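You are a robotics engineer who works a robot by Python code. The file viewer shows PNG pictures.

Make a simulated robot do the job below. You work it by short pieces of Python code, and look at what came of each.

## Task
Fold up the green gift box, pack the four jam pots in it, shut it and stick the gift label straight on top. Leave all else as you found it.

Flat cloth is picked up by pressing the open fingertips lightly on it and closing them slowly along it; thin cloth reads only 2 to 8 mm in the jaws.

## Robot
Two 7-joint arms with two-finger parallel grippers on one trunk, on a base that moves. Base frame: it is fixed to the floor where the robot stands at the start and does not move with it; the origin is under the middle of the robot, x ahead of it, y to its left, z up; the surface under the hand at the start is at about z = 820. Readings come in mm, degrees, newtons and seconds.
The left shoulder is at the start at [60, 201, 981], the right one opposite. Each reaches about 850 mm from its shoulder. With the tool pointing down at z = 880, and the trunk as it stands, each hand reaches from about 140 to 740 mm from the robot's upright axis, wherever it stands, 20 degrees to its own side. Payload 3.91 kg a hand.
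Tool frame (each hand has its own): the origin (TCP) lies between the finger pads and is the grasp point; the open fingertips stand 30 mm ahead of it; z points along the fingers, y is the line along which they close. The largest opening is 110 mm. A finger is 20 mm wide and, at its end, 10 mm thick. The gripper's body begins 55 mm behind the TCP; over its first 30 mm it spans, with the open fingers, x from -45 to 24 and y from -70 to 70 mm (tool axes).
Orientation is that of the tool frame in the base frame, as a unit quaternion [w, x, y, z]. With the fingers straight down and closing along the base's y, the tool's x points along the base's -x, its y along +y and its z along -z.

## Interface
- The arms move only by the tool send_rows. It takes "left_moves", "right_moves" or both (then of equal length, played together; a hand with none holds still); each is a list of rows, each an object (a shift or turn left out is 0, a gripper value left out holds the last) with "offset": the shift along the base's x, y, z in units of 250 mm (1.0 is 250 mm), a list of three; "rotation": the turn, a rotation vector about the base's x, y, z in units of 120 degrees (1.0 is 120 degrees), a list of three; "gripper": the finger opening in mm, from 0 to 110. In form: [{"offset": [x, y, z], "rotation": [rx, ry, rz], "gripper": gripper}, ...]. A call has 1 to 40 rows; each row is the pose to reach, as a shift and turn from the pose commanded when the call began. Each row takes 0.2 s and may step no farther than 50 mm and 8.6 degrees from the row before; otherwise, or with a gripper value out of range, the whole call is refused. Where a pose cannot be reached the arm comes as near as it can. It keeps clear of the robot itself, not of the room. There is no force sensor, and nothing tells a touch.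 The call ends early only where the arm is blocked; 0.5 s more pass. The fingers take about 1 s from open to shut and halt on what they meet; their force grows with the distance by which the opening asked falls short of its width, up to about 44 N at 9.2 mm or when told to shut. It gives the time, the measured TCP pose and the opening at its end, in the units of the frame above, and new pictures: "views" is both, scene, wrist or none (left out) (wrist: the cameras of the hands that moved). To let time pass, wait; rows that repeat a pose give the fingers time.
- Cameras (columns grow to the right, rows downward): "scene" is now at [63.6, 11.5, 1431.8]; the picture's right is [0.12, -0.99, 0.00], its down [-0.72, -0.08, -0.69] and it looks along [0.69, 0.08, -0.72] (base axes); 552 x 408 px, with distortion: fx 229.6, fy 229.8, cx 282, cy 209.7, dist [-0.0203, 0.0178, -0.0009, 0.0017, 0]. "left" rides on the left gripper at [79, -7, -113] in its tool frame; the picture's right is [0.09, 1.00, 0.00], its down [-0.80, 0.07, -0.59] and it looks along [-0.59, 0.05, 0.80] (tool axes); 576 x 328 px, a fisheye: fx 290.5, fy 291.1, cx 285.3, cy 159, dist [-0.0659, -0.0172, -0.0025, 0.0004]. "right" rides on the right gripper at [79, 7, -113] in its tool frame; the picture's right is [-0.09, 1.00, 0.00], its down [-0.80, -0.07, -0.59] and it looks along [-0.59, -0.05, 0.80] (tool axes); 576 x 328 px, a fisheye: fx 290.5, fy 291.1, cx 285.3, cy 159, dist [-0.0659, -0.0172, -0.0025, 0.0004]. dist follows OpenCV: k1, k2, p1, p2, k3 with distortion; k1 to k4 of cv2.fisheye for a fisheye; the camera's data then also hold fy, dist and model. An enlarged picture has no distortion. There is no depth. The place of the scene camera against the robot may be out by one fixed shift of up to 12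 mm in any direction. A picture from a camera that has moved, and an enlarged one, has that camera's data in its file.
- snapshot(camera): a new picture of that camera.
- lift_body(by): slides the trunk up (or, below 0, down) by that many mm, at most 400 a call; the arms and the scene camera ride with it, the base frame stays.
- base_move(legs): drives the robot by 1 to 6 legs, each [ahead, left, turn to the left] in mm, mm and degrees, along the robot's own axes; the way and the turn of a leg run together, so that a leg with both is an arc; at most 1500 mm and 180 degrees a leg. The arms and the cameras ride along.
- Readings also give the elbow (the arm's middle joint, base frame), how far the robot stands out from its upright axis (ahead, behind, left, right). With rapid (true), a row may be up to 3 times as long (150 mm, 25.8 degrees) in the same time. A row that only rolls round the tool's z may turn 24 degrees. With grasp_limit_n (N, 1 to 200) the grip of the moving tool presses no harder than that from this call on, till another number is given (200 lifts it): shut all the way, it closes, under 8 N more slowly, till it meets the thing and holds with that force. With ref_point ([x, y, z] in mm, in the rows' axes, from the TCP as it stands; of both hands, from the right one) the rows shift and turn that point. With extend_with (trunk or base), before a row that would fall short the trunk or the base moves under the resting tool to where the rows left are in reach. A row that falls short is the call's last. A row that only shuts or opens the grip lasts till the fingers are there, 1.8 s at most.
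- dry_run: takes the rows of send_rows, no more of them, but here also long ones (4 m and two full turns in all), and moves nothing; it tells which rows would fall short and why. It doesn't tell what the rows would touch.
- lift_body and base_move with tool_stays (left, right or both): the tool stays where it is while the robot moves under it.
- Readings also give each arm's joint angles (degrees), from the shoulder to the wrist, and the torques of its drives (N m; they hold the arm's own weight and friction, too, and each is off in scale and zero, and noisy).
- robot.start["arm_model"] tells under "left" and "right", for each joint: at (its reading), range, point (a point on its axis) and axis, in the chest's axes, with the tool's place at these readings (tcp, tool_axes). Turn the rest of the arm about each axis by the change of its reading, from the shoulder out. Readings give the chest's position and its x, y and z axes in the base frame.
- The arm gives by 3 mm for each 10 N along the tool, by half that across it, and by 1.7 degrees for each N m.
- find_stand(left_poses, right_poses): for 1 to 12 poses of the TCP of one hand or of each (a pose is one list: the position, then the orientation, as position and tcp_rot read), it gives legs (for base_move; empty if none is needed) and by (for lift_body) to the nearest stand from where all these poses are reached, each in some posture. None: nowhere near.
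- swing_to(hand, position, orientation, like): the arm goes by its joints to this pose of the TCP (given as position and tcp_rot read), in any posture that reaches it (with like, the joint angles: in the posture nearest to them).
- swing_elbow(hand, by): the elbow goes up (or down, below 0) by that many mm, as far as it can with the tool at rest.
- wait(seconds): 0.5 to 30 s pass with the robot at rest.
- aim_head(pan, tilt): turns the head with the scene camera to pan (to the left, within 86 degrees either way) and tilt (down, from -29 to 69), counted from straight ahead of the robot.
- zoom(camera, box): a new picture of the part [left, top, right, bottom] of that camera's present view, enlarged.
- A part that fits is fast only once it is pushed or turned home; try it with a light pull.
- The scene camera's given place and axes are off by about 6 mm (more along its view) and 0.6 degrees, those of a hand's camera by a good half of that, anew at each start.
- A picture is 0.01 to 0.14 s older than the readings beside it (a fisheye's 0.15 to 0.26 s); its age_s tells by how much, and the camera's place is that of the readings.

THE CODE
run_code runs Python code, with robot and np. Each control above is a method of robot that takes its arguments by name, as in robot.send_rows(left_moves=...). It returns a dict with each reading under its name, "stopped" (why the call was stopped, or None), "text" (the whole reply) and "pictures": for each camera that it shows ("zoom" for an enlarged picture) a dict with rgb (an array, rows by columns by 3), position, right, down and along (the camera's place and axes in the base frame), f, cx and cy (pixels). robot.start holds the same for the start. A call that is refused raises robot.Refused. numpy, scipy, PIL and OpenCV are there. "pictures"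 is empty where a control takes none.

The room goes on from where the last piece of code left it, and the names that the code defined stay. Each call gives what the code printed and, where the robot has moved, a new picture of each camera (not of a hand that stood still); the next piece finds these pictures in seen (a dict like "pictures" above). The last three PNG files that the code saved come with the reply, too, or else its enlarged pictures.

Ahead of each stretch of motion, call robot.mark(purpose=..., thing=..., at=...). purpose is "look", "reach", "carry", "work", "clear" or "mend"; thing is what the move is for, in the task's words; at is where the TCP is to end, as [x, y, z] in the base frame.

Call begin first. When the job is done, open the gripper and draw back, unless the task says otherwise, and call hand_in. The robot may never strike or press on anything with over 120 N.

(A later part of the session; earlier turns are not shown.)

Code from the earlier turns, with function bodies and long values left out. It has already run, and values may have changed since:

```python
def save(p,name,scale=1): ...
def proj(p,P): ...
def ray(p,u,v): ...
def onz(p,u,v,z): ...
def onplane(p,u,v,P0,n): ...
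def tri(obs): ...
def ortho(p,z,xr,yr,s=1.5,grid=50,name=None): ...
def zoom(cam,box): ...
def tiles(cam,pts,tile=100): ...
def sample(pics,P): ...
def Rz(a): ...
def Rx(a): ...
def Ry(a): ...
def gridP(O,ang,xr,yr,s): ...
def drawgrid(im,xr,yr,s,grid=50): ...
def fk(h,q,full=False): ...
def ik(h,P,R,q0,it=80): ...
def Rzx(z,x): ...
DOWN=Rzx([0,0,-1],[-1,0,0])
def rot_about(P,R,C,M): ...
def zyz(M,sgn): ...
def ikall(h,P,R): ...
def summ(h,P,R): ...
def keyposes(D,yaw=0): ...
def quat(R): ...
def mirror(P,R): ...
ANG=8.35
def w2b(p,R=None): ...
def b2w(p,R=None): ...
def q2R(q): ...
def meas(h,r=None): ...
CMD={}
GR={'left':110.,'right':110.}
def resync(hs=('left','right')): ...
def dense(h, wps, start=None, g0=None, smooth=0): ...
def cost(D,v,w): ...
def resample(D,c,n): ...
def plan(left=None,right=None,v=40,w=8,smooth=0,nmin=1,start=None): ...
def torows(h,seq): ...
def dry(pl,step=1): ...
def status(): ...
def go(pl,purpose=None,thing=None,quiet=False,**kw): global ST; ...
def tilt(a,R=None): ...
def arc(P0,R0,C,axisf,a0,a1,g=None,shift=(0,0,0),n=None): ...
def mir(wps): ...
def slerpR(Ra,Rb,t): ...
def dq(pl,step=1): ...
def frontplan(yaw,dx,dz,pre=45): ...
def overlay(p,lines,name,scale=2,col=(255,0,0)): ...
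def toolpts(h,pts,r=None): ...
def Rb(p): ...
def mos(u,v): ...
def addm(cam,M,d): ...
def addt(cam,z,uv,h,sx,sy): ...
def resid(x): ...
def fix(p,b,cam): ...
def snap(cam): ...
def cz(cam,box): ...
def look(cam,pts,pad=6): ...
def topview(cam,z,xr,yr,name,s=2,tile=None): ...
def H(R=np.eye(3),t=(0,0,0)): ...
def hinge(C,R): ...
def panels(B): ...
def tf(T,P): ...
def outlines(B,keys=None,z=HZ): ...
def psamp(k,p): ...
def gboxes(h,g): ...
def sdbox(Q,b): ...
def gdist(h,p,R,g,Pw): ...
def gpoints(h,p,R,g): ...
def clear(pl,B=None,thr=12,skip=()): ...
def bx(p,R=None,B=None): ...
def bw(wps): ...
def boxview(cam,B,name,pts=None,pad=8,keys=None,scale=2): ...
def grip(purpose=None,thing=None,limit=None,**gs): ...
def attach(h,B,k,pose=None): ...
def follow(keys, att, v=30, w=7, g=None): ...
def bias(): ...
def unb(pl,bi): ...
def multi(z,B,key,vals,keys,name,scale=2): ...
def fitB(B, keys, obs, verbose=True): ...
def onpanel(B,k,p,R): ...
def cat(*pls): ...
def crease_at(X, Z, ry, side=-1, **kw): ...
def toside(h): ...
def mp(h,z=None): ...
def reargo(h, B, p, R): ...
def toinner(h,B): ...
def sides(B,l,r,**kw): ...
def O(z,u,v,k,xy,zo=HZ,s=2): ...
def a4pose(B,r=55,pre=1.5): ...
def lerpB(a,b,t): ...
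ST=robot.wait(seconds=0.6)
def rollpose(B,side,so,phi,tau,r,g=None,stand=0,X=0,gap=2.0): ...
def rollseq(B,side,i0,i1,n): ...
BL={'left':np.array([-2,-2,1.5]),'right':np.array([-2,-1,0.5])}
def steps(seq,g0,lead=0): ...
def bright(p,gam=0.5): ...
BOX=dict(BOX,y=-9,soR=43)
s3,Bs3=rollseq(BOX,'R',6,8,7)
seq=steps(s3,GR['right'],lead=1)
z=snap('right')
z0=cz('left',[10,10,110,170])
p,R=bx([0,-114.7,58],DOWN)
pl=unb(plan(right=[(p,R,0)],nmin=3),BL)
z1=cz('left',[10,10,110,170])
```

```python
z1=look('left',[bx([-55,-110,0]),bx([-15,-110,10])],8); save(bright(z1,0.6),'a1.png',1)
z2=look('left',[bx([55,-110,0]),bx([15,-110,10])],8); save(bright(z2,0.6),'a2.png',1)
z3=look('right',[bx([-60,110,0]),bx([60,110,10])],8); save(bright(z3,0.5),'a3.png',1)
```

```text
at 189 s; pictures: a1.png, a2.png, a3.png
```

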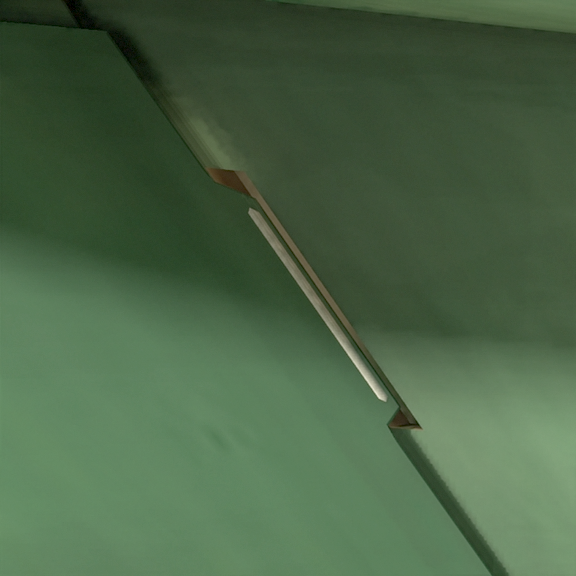

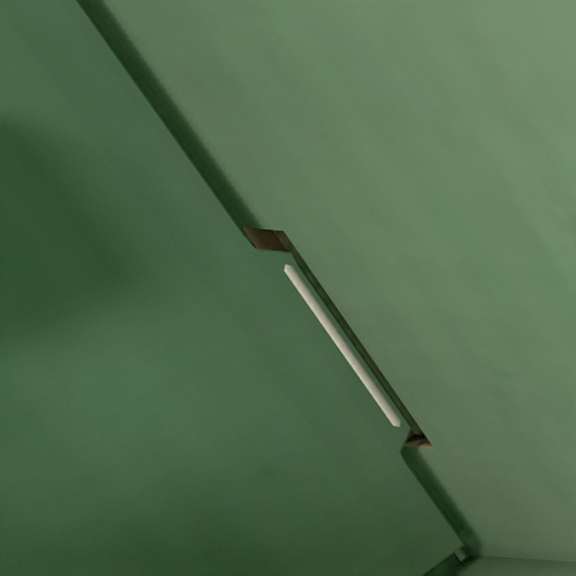

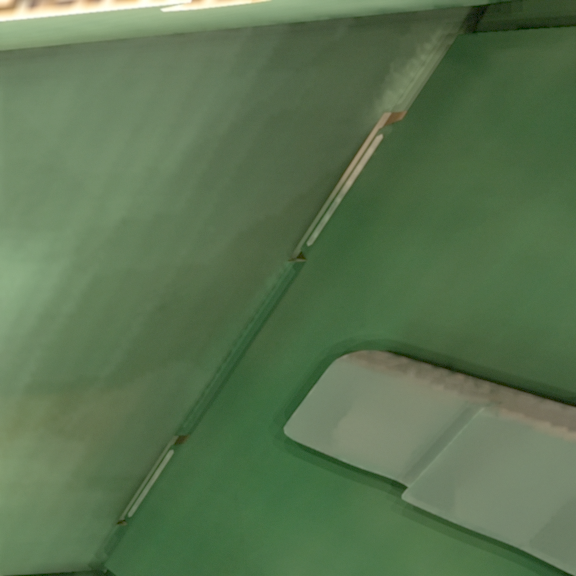

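```python
robot.mark(purpose='work',thing='right side wall of the green gift box',at=[float(x) for x in w2b([62.8,-124.6,110])])
R=bx([0,0,0],DOWN)[1]
p0=np.array([62.8,-124.6,66.0])
pl={'right':[(p0,R,22),(p0,R,22),(p0,R,22)]}
go(unb(pl,BL),quiet=False)
z1=look('left',[bx([-55,-110,0]),bx([-15,-110,10])],8); save(bright(z1,0.6),'a1.png',1)
z2=look('left',[bx([55,-110,0]),bx([15,-110,10])],8); save(bright(z2,0.6),'a2.png',1)
z3=look('scene',[bx([-75,-125,80]),bx([20,-100,60])],6); save(bright(z3,0.6),'a3.png',1)
```

```text
t 190.1 chest [-64.8, -192.5, 1039.2]
left W [ 66.8 105.5  60.6] err [-1.1 -3.8  1.6] roterr [ 0.   0.  -0.3] open 8.7 q [-19, 51, -11, 80, -14, 54, 20] tq [-6.35, -14.96, 0.79, -4.17, 0.06, 0.04, 0.04]
right W [  62.  -125.4   67.1] err [-2.3 -1.3  1.6] roterr [ 0.2  0.1 -0.1] open 22.4 q [28, 79, 80, 82, 91, -98, -127] tq [-6.13, -16.26, 6.69, -0.25, 0.1, -0.05, -0.14]
at 190 s; pictures: scene, right, a1.png, a2.png, a3.png
```

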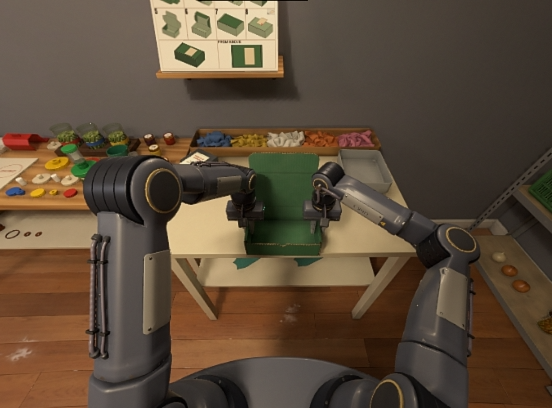

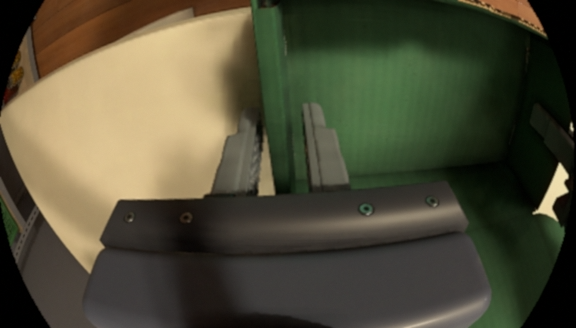

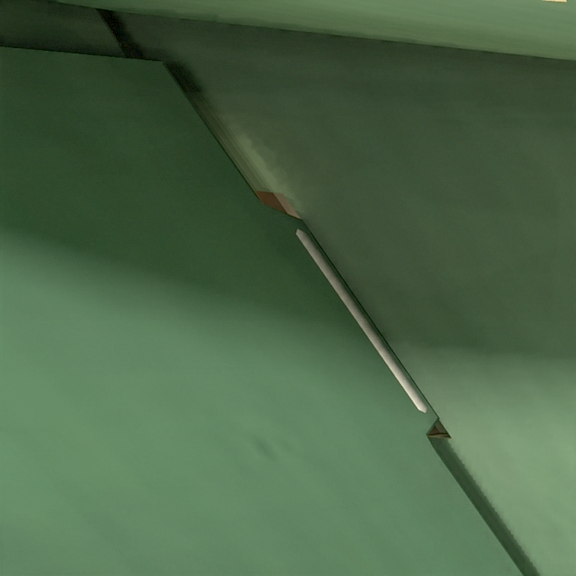

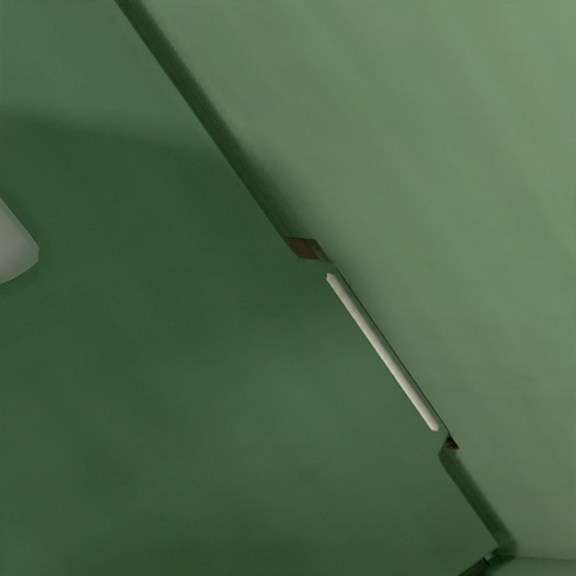

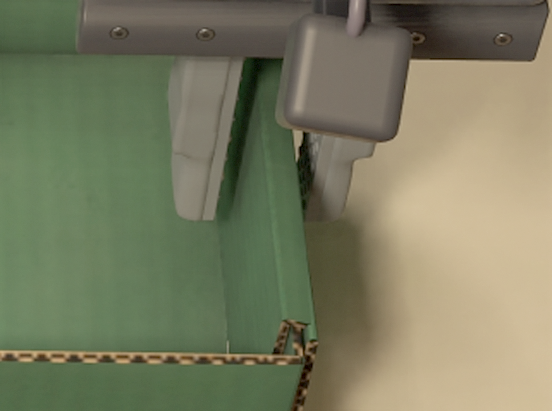

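```python
z=look('right',[bx([-72,-125,77]),bx([-10,-104,77])],8); save(z,'a1.png',1)
zR=z
z=look('scene',[bx([-75,-122,82]),bx([-65,-104,65])],3); save(z,'a2.png',1); zS=z
z=look('scene',[bx([-75,122,82]),bx([-65,104,65])],3); save(z,'a3.png',1); zS2=z
```

```text
at 190 s; pictures: a1.png, a2.png, a3.png
```

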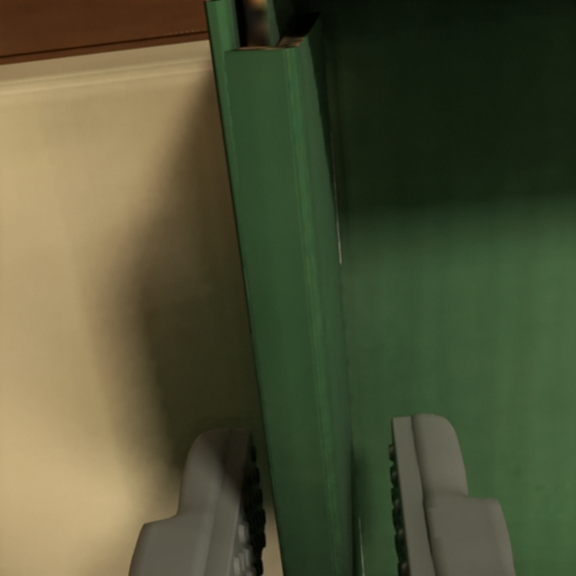

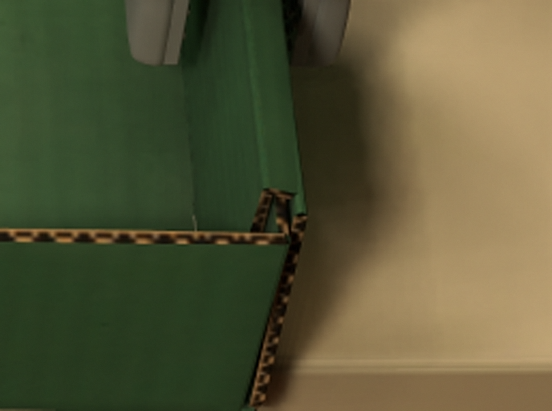

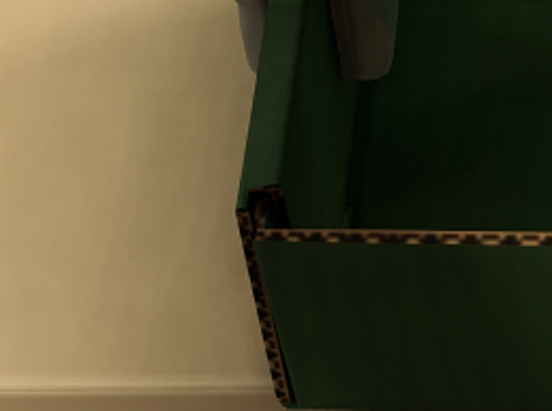

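```python
for uv in [(207,2),(228,52),(290,50),(300,55),(262,430),(330,430),(342,430),(282,570),(350,570)]:
    print(uv,[np.round(b2w(onz(zR,*uv,820+h)),1)[:2] for h in (75,77,79)])
for a,b in [((290,50),(268,188)),((228,52),(295,194)),((207,2),(307,212))]:
    print(np.round(b2w(tri([(zR,*a),(zS,*b)])[0] if isinstance(tri([(zR,*a),(zS,*b)]),tuple) else tri([(zR,*a),(zS,*b)])),1))
```

```text
(207, 2) [array([ -11.5, -128.5]), array([ -11.6, -128.3]), array([ -11.7, -128.1])]
(228, 52) [array([  -7.1, -127.2]), array([  -7.3, -127. ]), array([  -7.5, -126.8])]
(290, 50) [array([  -6.7, -121. ]), array([  -6.9, -120.9]), array([  -7.1, -120.9])]
(300, 55) [array([  -6.1, -120.1]), array([  -6.4, -120. ]), array([  -6.6, -120. ])]
(262, 430) [array([  34.3, -129.9]), array([  33.3, -129.6]), array([  32.3, -129.4])]
(330, 430) [array([  35.2, -121.3]), array([  34.2, -121.2]), array([  33.2, -121.2])]
(342, 430) [array([  35.3, -119.8]), array([  34.3, -119.8]), array([  33.4, -119.7])]
(282, 570) [array([  55.9, -130.2]), array([  54.5, -130. ]), array([  53.1, -129.7])]
(350, 570) [array([  56.9, -120.8]), array([  55.5, -120.7]), array([  54.1, -120.6])]
[  -6.8 -120.    78.3]
[  -7.1 -125.8   76.8]
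[ -11.5 -127.3   77.3]
at 190 s; pictures: none, as the robot has not moved
```

```python
R=bx([0,0,0],DOWN)[1]
pl=plan(right=[([62.5,-125,110],R,22),([62.5,-130,115],R,22),([62.5,-135.7,112],R,22)],v=25)
pl=plan(right=[([62.5,-135.7,101],R,22)],v=4,start=pl)
print([np.round(p,1) for p,_,_ in pl['right']])
go(unb(pl,BL),'work','top of the right side wall of the green gift box')
z1=look('left',[bx([-55,-110,0]),bx([-15,-110,10])],8); save(bright(z1,0.6),'a1.png',1)
z2=look('left',[bx([55,-110,0]),bx([15,-110,10])],8); save(bright(z2,0.6),'a2.png',1)
z=look('scene',[bx([-75,-122,82]),bx([-65,-104,65]),bx([10,-110,90])],3); save(z,'a3.png',1)
```

```text
[array([  63.5, -124.5,   84.8]), array([  62.7, -124.9,  104.2]), array([  62.5, -135.7,  112. ]), array([  62.5, -135.7,  108.3]), array([  62.5, -135.7,  104.7]), array([  62.5, -135.7,  101. ])]
t 191.5 chest [-64.0, -192.8, 1039.2]
left W [ 66.4 105.4  60.6] err [-1.5 -3.8  1.6] roterr [ 0.   0.  -0.2] open 8.7 q [-19, 51, -11, 80, -14, 54, 20] tq [-6.0, -14.16, 0.71, -4.6, -0.09, 0.2, 0.01]
right W [  62.1 -136.7  109.5] err [-1.9 -1.5  9. ] roterr [ 0.3 -0.   0. ] open 22.3 q [27, 72, 81, 81, 96, -99, -129] tq [-3.8, -9.44, 0.55, -0.56, -0.1, 0.13, -0.09]
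at 192 s; pictures: scene, right, a1.png, a2.png, a3.png
```

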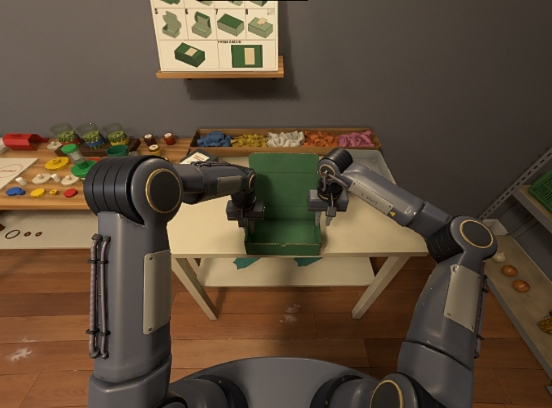

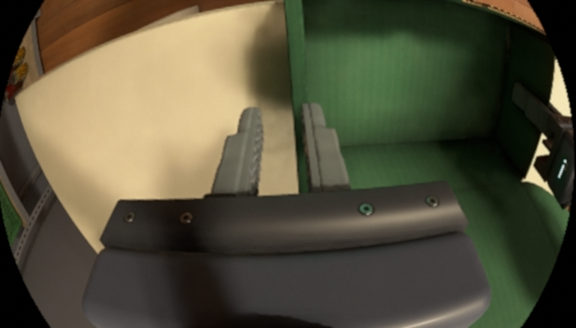

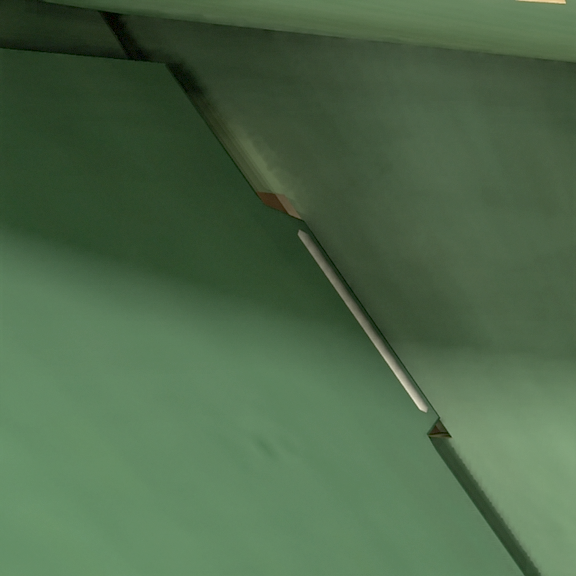

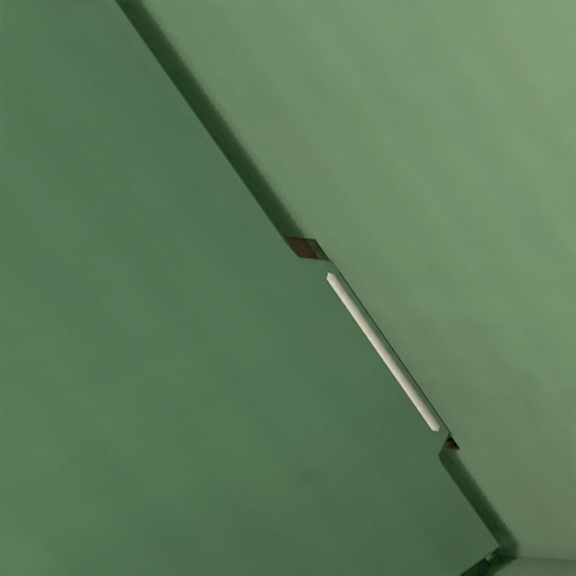

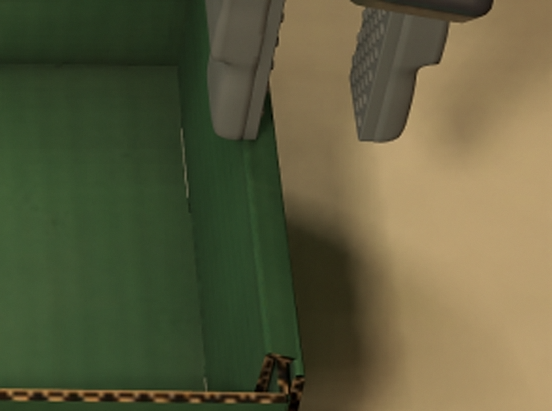

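```python
P_=panels(dict(BOX,x=0,y=0,rz=0))
for k in ('feL','siL','ssL','soL'): print(k,np.round(tf(P_[k][0],np.c_[np.array(P_[k][1]),np.zeros(len(P_[k][1]))]),1).tolist())
pL=meas('left')[0]; RL=CMD['left'][1]
pl={'left':[(np.array([66.4,105.6,60.6]),RL,22)]*3}
go(unb(pl,BL),'work','left side wall of the green gift box')
z1=look('left',[bx([-55,-110,0]),bx([-15,-110,10])],8); save(bright(z1,0.6),'a1.png',1)
z2=look('left',[bx([55,-110,0]),bx([15,-110,10])],8); save(bright(z2,0.6),'a2.png',1)
z=look('scene',[bx([-75,-122,82]),bx([-65,-104,65]),bx([10,-110,90])],3); save(z,'a3.png',1)
```

```text
feL [[-74.0, 116.2, 4.0], [-9.2, 116.2, 9.6], [-5.2, 116.2, 13.9], [-9.0, 116.2, 62.8], [-35.3, 116.2, 73.7], [-79.5, 116.2, 73.6]]
siL [[-71.0, 109.8, 78.0], [-68.0, 109.8, 5.0], [68.0, 109.8, 5.0], [71.0, 109.8, 78.0]]
ssL [[-71.0, 117.6, 78.4], [-71.0, 111.2, 79.3], [71.0, 111.2, 79.3], [71.0, 117.6, 78.4]]
soL [[-75.0, 118.7, 1.3], [-75.0, 118.7, 77.1], [75.0, 118.7, 77.1], [75.0, 118.7, 1.3]]
t 192.2 chest [-64.1, -192.9, 1038.9]
left W [ 65.8 104.5  60.7] err [-2.6 -3.6  1.1] roterr [ 0.   0.1 -0.1] open 21.6 q [-19, 51, -11, 80, -14, 54, 20] tq [-6.31, -15.42, 0.71, -5.59, -0.25, -0.02, 0.01]
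right W [  62.1 -136.7  109.4] err [-1.9 -1.5  8.9] roterr [0.5 0.1 0. ] open 22.3 q [27, 72, 81, 81, 96, -99, -129] tq [-3.82, -9.41, 0.93, -0.34, -0.11, 0.03, -0.05]
at 192 s; pictures: scene, left, a1.png, a2.png, a3.png
```

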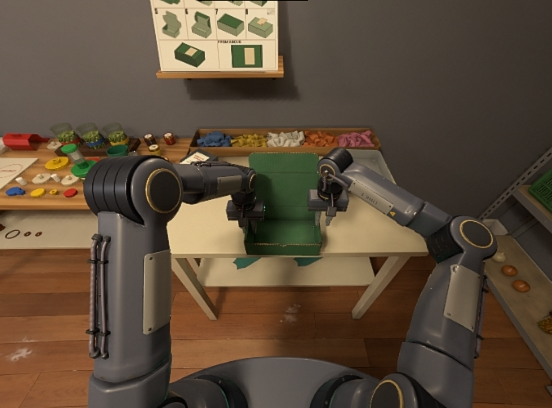

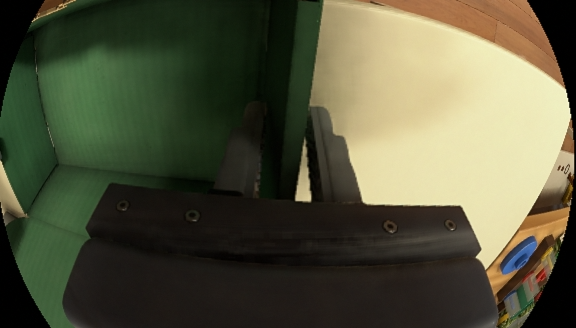

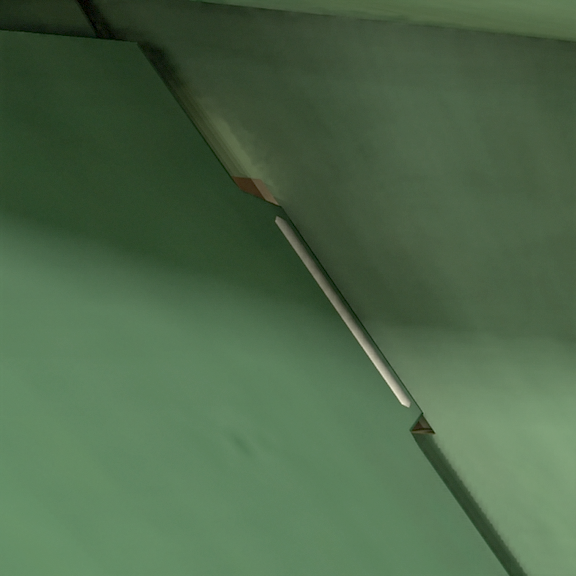

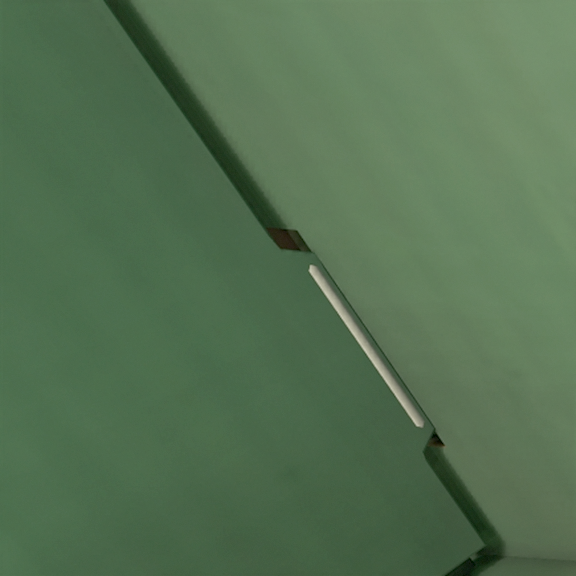

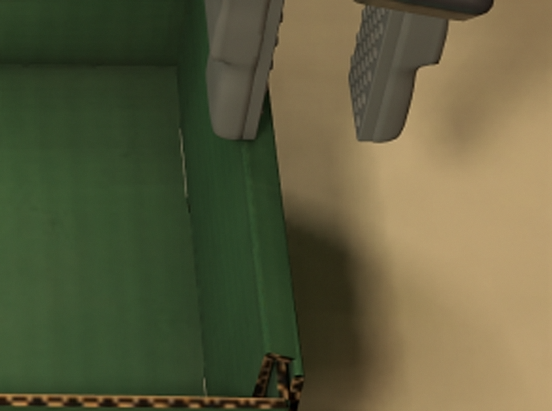

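```python
def onY(p,u,v,Y,B=None):
    B=B or BOX; M=Rz(B['rz']); o=M.T@(b2w(np.array(p['position']))-np.array([B['x'],B['y'],0])); d=M.T@(b2w(np.array(p['position'])+ray(p,u,v))-b2w(np.array(p['position'])))
    return o+d*(Y-o[1])/d[1]
def onZ(p,u,v,Z,B=None):
    B=B or BOX; M=Rz(B['rz']); o=M.T@(b2w(np.array(p['position']))-np.array([B['x'],B['y'],0])); d=M.T@(b2w(np.array(p['position'])+ray(p,u,v))-b2w(np.array(p['position'])))
    return o+d*(Z-o[2])/d[2]
from PIL import Image
def crop(p,box,name,s=5,gam=0.5):
    im=Image.fromarray(bright(p,gam)['rgb']).crop(box); im.resize((im.width*s,im.height*s),Image.BICUBIC).save(name)
crop(z1,(215,155,335,275),'a1.png',7); crop(z1,(365,360,485,480),'a2.png',7); crop(z2,(390,390,576,576),'a3.png',5)
for nm,p,a,b in (('front',z1,(263,177),(435,433)),('rear',z2,(297,230),(444,445))):
    A=onZ(p,*a,2.5);Bq=onZ(p,*b,2.5); print(nm,np.round(A,1),np.round(Bq,1))
```

```text
Traceback (most recent call last):
  File "code91", line 12, in <module>
    A=onZ(p,*a,2.5);Bq=onZ(p,*b,2.5); print(nm,np.round(A,1),np.round(Bq,1))
                       ~~~^^^^^^^^^^
  File "code91", line 5, in onZ
    B=B or BOX; M=Rz(B['rz']); o=M.T@(b2w(np.array(p['position']))-np.array([B['x'],B['y'],0])); d=M.T@(b2w(np.array(p['position'])+ray(p,u,v))-b2w(np.array(p['position'])))
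                                                                                                   ~~~^^~~~~~~~~~~~~~~~~~~~~~~~~~~~~~~~~~~~~~~~~~~~~~~~~~~~~~~~~~~~~~~~~~~~~~
ValueError: matmul: Input operand 1 does not have enough dimensions (has 0, gufunc core with signature (n?,k),(k,m?)->(n?,m?) requires 1)
at 192 s; pictures: a1.png, a2.png, a3.png
```

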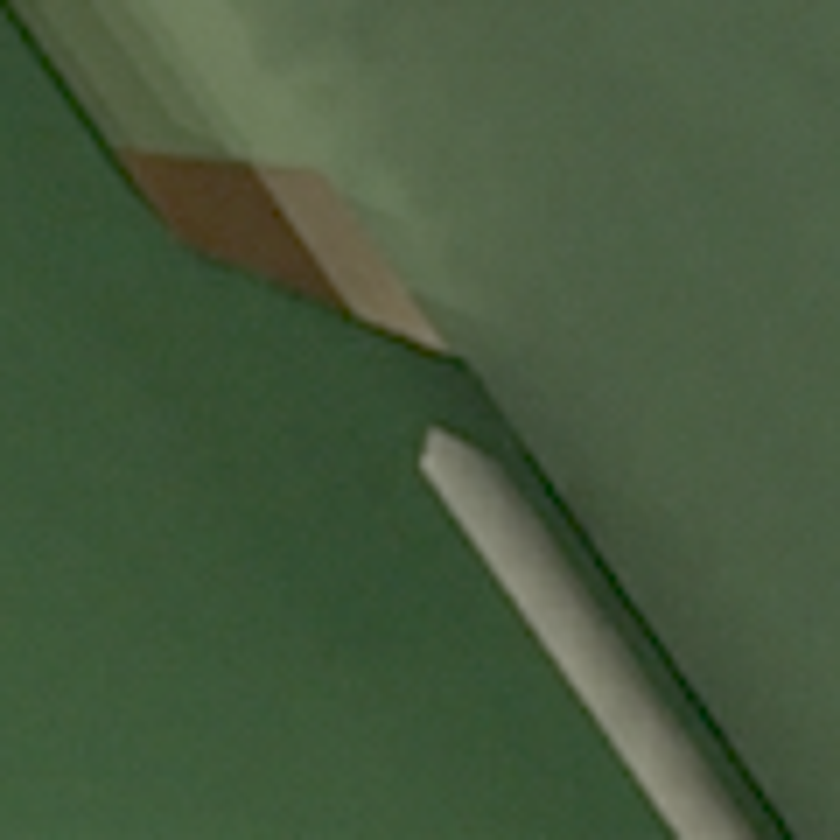

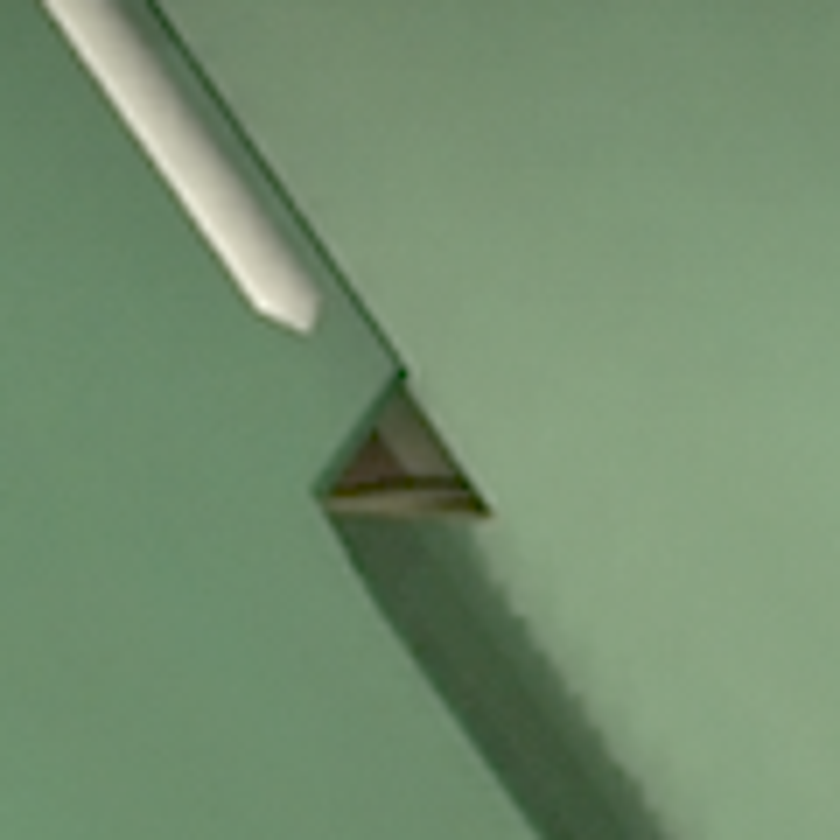

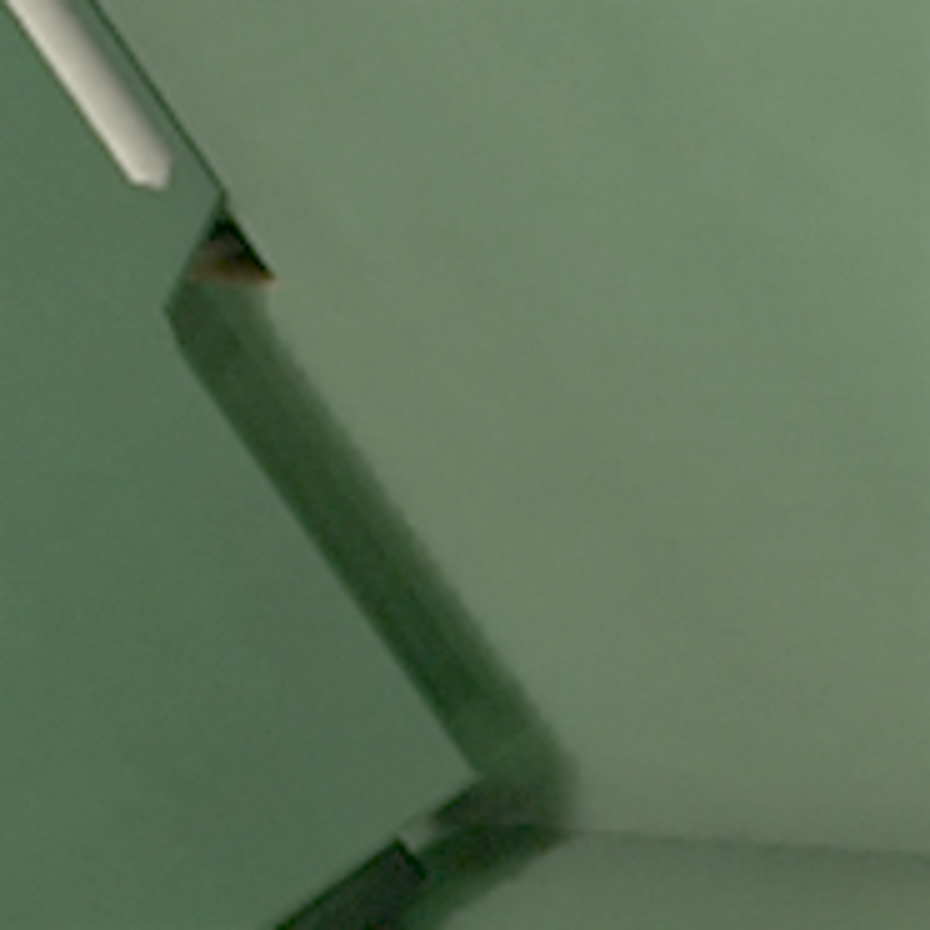

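```python
pp=z1; print(np.array(pp['position']), ray(pp,263,177), b2w(np.array(pp['position'])))
```

```text
[386.43 -27.59 991.35] [ 0.19 -0.77 -0.61] -8941.153033189226
at 192 s; pictures: none, as the robot has not moved
```

```python
print(ANG)
A=Rz(ANG) if ANG>1 else Rz(np.degrees(ANG))
status()
import types
used=set()
G_=dict(globals())
def names(co):
    s=set(co.co_names)
    for c in co.co_consts:
        if isinstance(c,types.CodeType): s|=names(c)
    return s
for k_,f_ in G_.items():
    if isinstance(f_,types.FunctionType) and f_.__globals__ is globals(): used|=names(f_.__code__)
print(sorted(k for k in used if k in G_ and not isinstance(G_[k],(types.FunctionType,types.ModuleType))))
def m1():
    for nm,p,a,b,feat in (('front',z1,(215+320/7,155+170/7),(365+492/7,360+515/7),{'wall edge':(365+318/7,360+492/7),'tab corner':(365+403/7,360+372/7),'bead top':(365+255/7,360+310/7),'bead bot':(365+320/7,360+300/7),'wall edge2':(215+180/7,155+240/7),'tab corner2':(215+462/7,155+358/7)}),
                     ('rear',z2,(297,230),(390+275/5,390+280/5),{'wall edge':(390+168/5,390+312/5),'tab corner':(390+225/5,390+198/5),'bead top':(390+130/5,390+183/5),'bead bot':(390+172/5,390+162/5)})):
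        pa=onZ(p,*a,2.5);pb=onZ(p,*b,2.5); print(nm,np.round(pa,1),np.round(pb,1))
        for k,uv in feat.items(): print('   ',k,[np.round(onY(p,*uv,(pa[1]+pb[1])/2-d),1).tolist() for d in (0,0.5,1)])
m1()
```

```text
8.35
left W [ 65.8 104.5  60.7] err [-2.6 -3.6  1.1] roterr [ 0.   0.1 -0.1] open 21.6 q [-19, 51, -11, 80, -14, 54, 20] tq [-6.31, -15.42, 0.71, -5.59, -0.25, -0.02, 0.01]
right W [  62.1 -136.7  109.4] err [-1.9 -1.5  8.9] roterr [0.5 0.1 0. ] open 22.3 q [27, 72, 81, 81, 96, -99, -129] tq [-3.82, -9.41, 0.93, -0.34, -0.11, 0.03, -0.05]
['A', 'AM', 'BOX', 'CAL', 'CI', 'CMD', 'DOWN', 'EY', 'GR', 'HD', 'HZ', 'KEY', 'LX', 'LY', 'OBST', 'OW', 'POLY', 'PSI', 'RA4', 'RE', 'RH', 'RHL', 'RY', 'RY2', 'Rot', 'SG', 'ST', 'ST1_', 'ST2_', 'SY', 'SZ', 'Slerp', 'T', 'TX', 'Z0', '_S', 'bs', 'iB', 'obs', 'pE', 'robot', 'sB', 'x']
front [ -52.8 -111.     2.5] [ -21.9 -110.9    2.5]
    wall edge [[-22.9, -110.9, 5.0], [-22.8, -111.4, 4.6], [-22.7, -111.9, 4.3]]
    tab corner [[-24.7, -110.9, 2.3], [-24.6, -111.4, 1.9], [-24.5, -111.9, 1.5]]
    bead top [[-26.2, -110.9, 4.0], [-26.1, -111.4, 3.6], [-26.0, -111.9, 3.2]]
    bead bot [[-26.2, -110.9, 2.9], [-26.1, -111.4, 2.5], [-25.9, -111.9, 2.1]]
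    wall edge2 [[-51.8, -110.9, 5.2], [-51.8, -111.4, 4.8], [-51.7, -111.9, 4.5]]
    tab corner2 [[-49.9, -110.9, 2.3], [-49.9, -111.4, 1.9], [-49.8, -111.9, 1.6]]
rear [  25.5 -110.6    2.5] [  56.2 -110.6    2.5]
    wall edge [[55.5, -110.6, 5.1], [55.8, -111.1, 4.7], [56.1, -111.6, 4.3]]
    tab corner [[53.8, -110.6, 2.4], [54.1, -111.1, 2.0], [54.4, -111.6, 1.6]]
    bead top [[52.2, -110.6, 4.0], [52.5, -111.1, 3.7], [52.8, -111.6, 3.3]]
    bead bot [[52.3, -110.6, 2.9], [52.6, -111.1, 2.5], [52.9, -111.6, 2.2]]
at 192 s; pictures: none, as the robot has not moved
```

```python
zA=look('left',[bx([-55,109,2]),bx([-20,112,2])],5); save(bright(zA,0.45),'a1.png',1)
zB=look('right',[bx([-55,110,0]),bx([-18,110,8])],5); save(bright(zB,0.45),'a2.png',1)
zC=look('left',[bx([22,109,2]),bx([60,112,2])],5); save(bright(zC,0.45),'a3.png',1)
```

```text
at 192 s; pictures: a1.png, a2.png, a3.png
```

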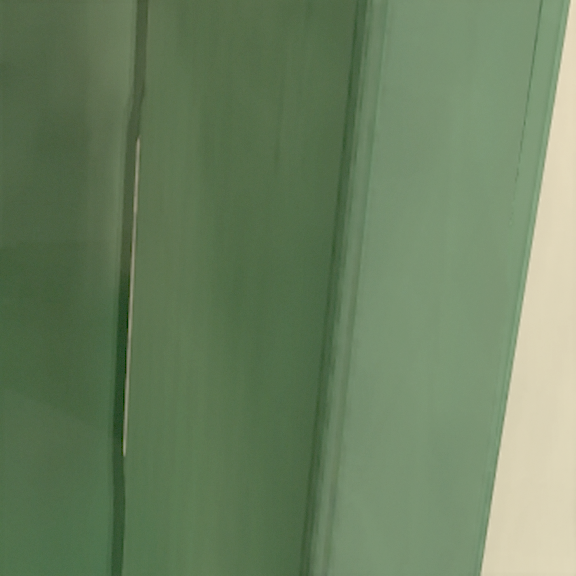

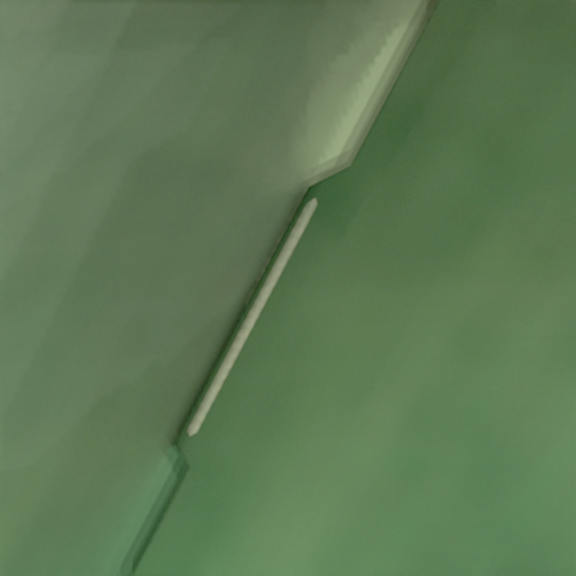

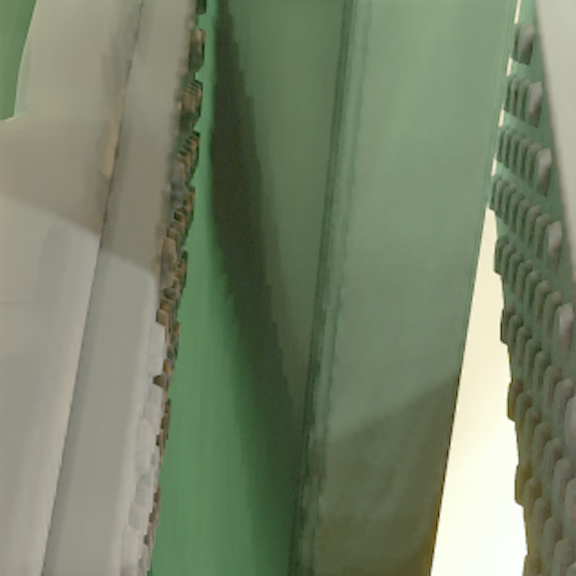

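```python
BL['left']=np.array([-2.4,-3.2,1.1])
RL=CMD['left'][1]
pl={'left':[(np.array([66.0,105.6,61.5]),RL,0)]}
go(unb(pl,BL),'mend','left side wall of the green gift box',grasp_limit_n=30)
def tabsL(tag=''):
    global zB,zB2
    zB=look('right',[bx([-55,110,0]),bx([-18,110,8])],5); save(bright(zB,0.45),'a1%s.png'%tag,1)
    zB2=look('right',[bx([55,110,0]),bx([22,110,8])],5); save(bright(zB2,0.45),'a2%s.png'%tag,1)
tabsL()
zA=look('left',[bx([-55,109,2]),bx([-20,112,2])],5); save(bright(zA,0.45),'a3.png',1)
```

```text
t 193.0 chest [-64.0, -192.7, 1038.9]
left W [ 65.8 106.2  61.9] err [-2.6 -2.6  1.5] roterr [-0.2 -0.2  0.2] open 9.1 q [-19, 51, -11, 80, -14, 54, 20] tq [-6.22, -16.26, 0.93, -4.84, -0.33, 0.25, -0.11]
right W [  62.1 -136.3  109.4] err [-1.9 -1.1  8.9] roterr [ 0.6 -0.   0. ] open 22.3 q [27, 72, 81, 81, 96, -99, -129] tq [-3.31, -10.18, 0.89, -0.57, -0.13, -0.05, -0.09]
at 193 s; pictures: scene, left, a1.png, a2.png, a3.png
```

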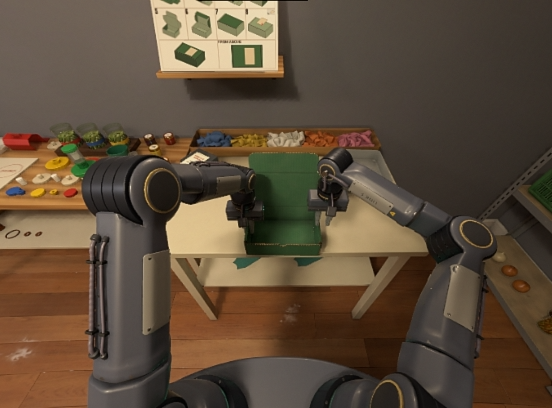

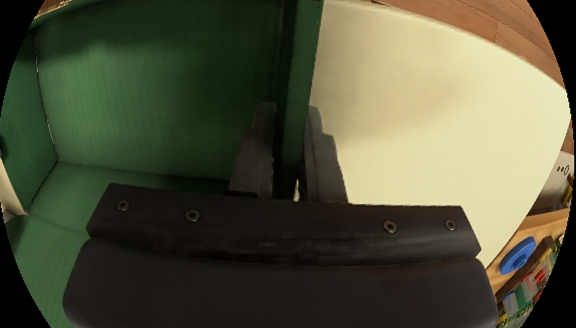

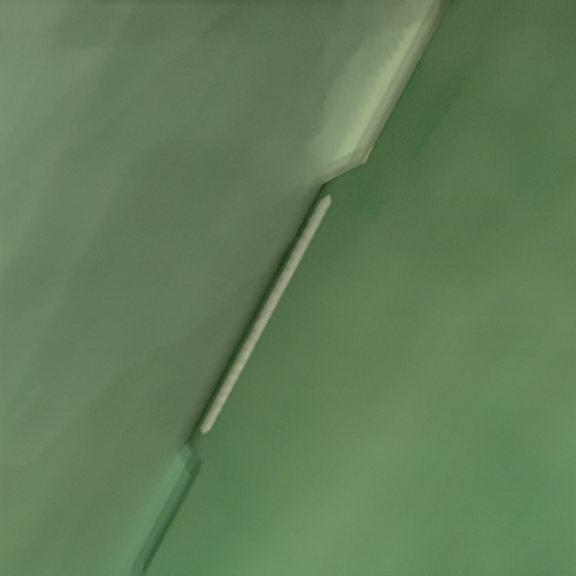

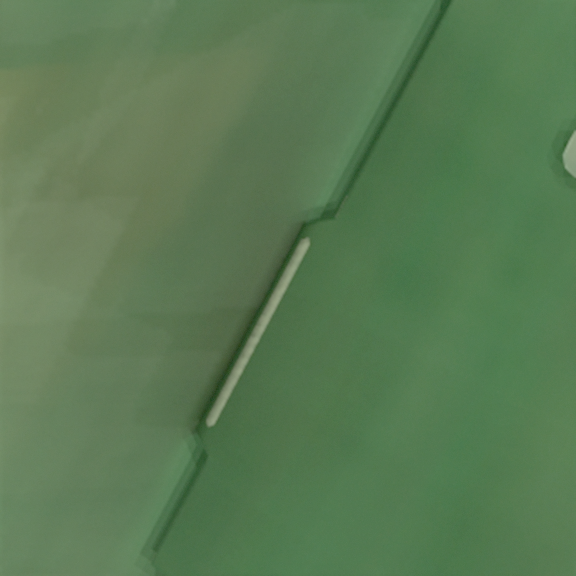

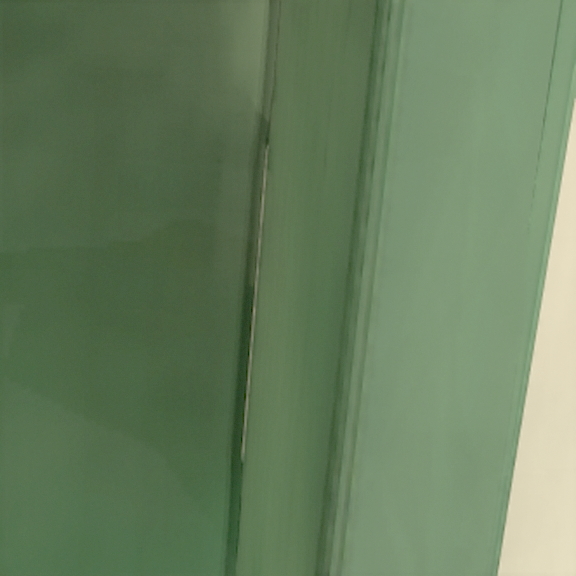

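```python
ST=robot.snapshot(camera='left'); print({k:ST[k] for k in ST if 'open' in k or k=='time_s'}, ST['pictures']['left'].get('age_s'))
tabsL()
zA=look('left',[bx([-55,109,2]),bx([-20,112,2])],5); save(bright(zA,0.45),'a3.png',1)
```

```text
{} 0.171
at 193 s; pictures: a1.png, a2.png, a3.png
```

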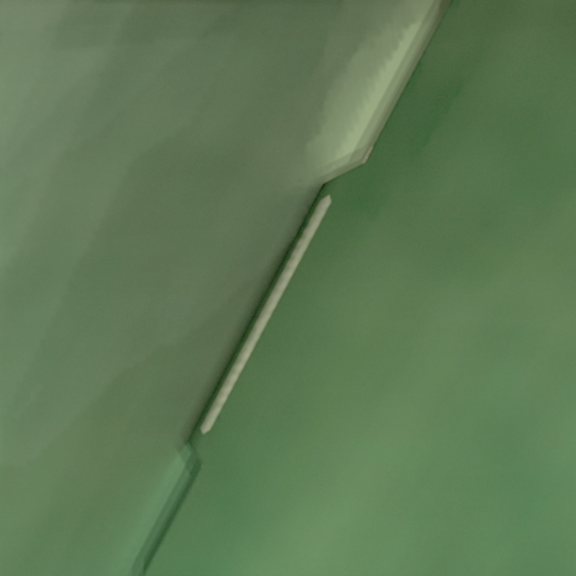

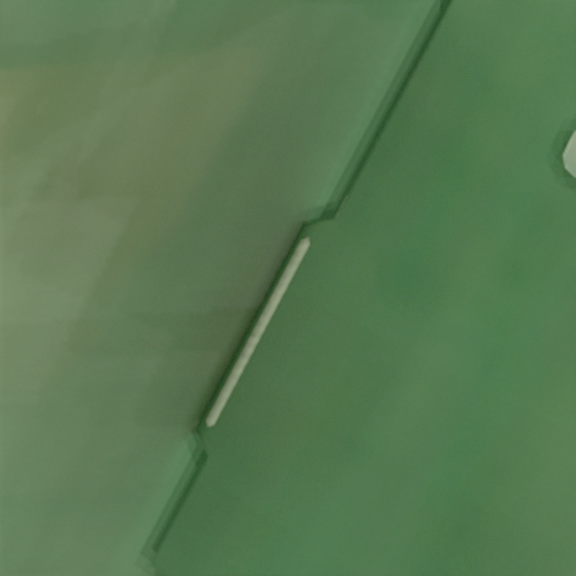

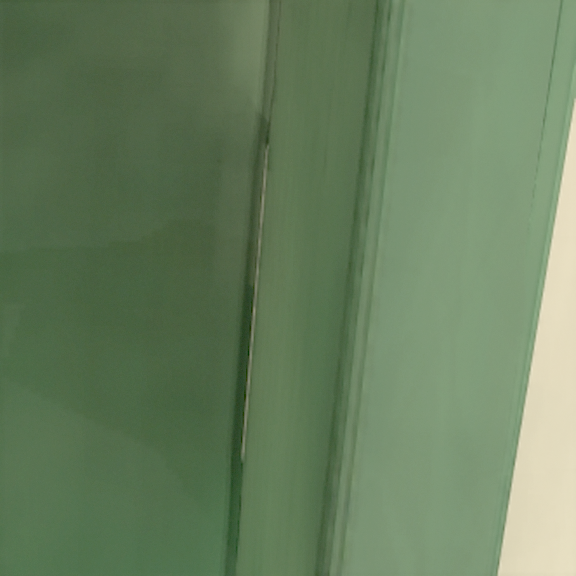

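```python
def tob(X,B=None):
    B=B or BOX; return Rz(B['rz']).T@(b2w(X)-np.array([B['x'],B['y'],0]))
def m2():
    for a,b in (((267,145),(329,197)),((243,461),(204,433))):
        X,r=tri([(zA,*a),(zB,*b)]); print(np.round(tob(X),1),r, np.round(onZ(zA,*a,3.7),1), np.round(onZ(zB,*b,3.7),1))
    print('top inner edge',np.round(onZ(zA,385,10,78),1),np.round(onZ(zA,325,570,78),1),'outer',np.round(onZ(zA,575,100,78),1),np.round(onZ(zA,498,570,78),1))
    print('hand',np.round(tob(w2b(meas('left')[0])),1), 'cam',np.round(tob(np.array(zA['position'])),1),np.round(tob(np.array(zB['position'])),1))
m2()
z=snap('right'); save(bright(z,0.6),'a1.png',2)
z=snap('left'); save(bright(z,0.6),'a2.png',2)
z=look('scene',[bx([-75,122,82]),bx([-65,104,65]),bx([30,110,60])],3); save(bright(z,0.5),'a3.png',1)
```

```text
[-48.7 108.    6.4] [0.7 0.7] [-49.  108.    3.7] [-47.7 110.9   3.7]
[-26.1 108.    6.2] [0.8 0.8] [-26.2 108.    3.7] [-24.6 110.9   3.7]
top inner edge [-66.3 112.5  78. ] [-43.9 112.5  78. ] outer [-63.8 120.5  78. ] [-44.6 120.3  78. ]
Traceback (most recent call last):
  File "code97", line 8, in <module>
    m2()
    ~~^^
  File "code97", line 7, in m2
    print('hand',np.round(tob(w2b(meas('left')[0])),1), 'cam',np.round(tob(np.array(zA['position'])),1),np.round(tob(np.array(zB['position'])),1))
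                                  ~~~~^^^^^^^^
  File "code16", line 10, in meas
    r=r or ST; return b2w(r[h+'_position'],q2R(r[h+'_tcp_rot']))
                          ~^^^^^^^^^^^^^^^
KeyError: 'left_position'
at 193 s; pictures: none, as the robot has not moved
```

```python
ST=robot.wait(seconds=0.5); status()
tabsL()
zA=look('left',[bx([-55,109,2]),bx([-20,112,2])],5); save(bright(zA,0.45),'a3.png',1)
```

```text
left W [ 65.7 106.3  62. ] err [-2.7 -2.5  1.6] roterr [ 0.1 -0.2  0. ] open 8.8 q [-19, 51, -11, 80, -14, 54, 20] tq [-7.27, -15.66, 0.91, -4.82, 0.02, 0.1, 0.04]
right W [  62.1 -136.3  109.4] err [-1.9 -1.1  8.9] roterr [ 0.6 -0.   0. ] open 22.3 q [27, 72, 81, 81, 96, -99, -129] tq [-3.48, -9.8, 0.89, -0.73, -0.22, 0.0, -0.04]
at 194 s; pictures: scene, a1.png, a2.png, a3.png
```

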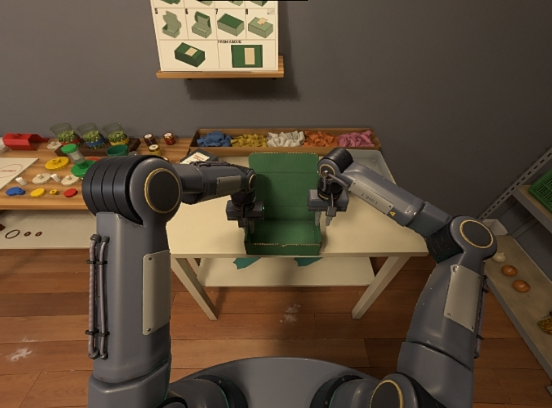

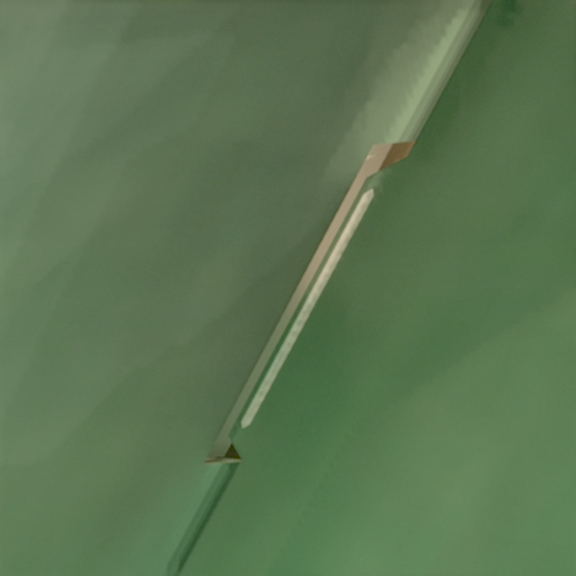

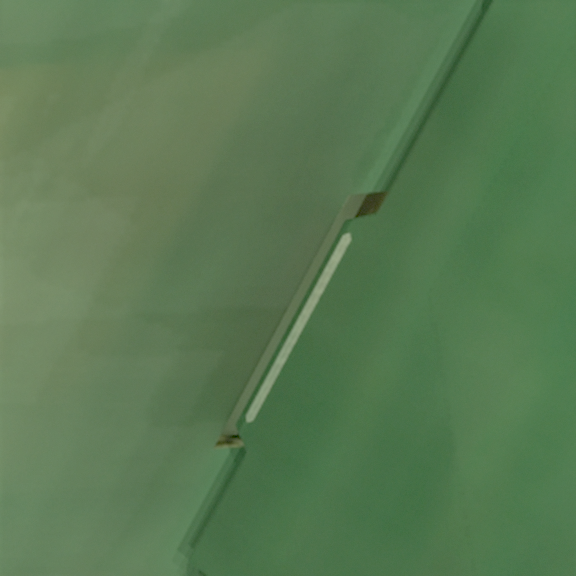

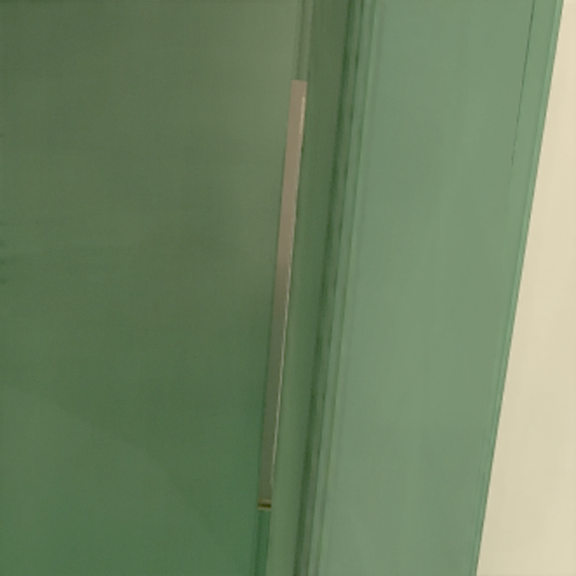

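```python
BL['left']=np.array([-2.7,-2.5,1.5])
pl=plan(left=[([65.7,106.6,46],RL,0)],v=4)
go(unb(pl,BL),'work','left side wall of the green gift box',grasp_limit_n=18)
ST=robot.wait(seconds=0.5); status()
tabsL()
zA=look('left',[bx([-55,109,2]),bx([-20,112,2])],5); save(bright(zA,0.45),'a3.png',1)
```

```text
t 194.6 chest [-66.6, -192.9, 1039.4]
left W [ 65.6 106.8  60.7] err [-2.8 -2.3 16.2] roterr [-0.2 -0.6 -0.1] open 8.7 q [-19, 51, -11, 80, -14, 54, 20] tq [-2.33, -0.49, 0.02, 0.87, 0.26, -1.15, 0.13]
right W [  61.9 -136.4  109.5] err [-2.1 -1.2  9. ] roterr [ 0.7 -0.3 -0.2] open 22.3 q [27, 73, 80, 80, 96, -99, -129] tq [-3.64, -9.92, 1.32, 0.4, 0.35, -0.51, -0.09]
left W [ 65.4 106.4  61.5] err [-3.  -2.7 17. ] roterr [-0.1 -0.7 -0.1] open 8.6 q [-19, 51, -11, 80, -14, 54, 20] tq [-2.06, -1.65, 0.23, 0.73, 0.33, -1.03, 0.1]
right W [  61.9 -136.4  109.5] err [-2.1 -1.2  9. ] roterr [ 0.7 -0.3 -0.2] open 22.4 q [27, 73, 80, 80, 96, -99, -129] tq [-3.58, -9.83, 1.01, 0.05, 0.29, -0.55, -0.08]
at 196 s; pictures: scene, a1.png, a2.png, a3.png
```

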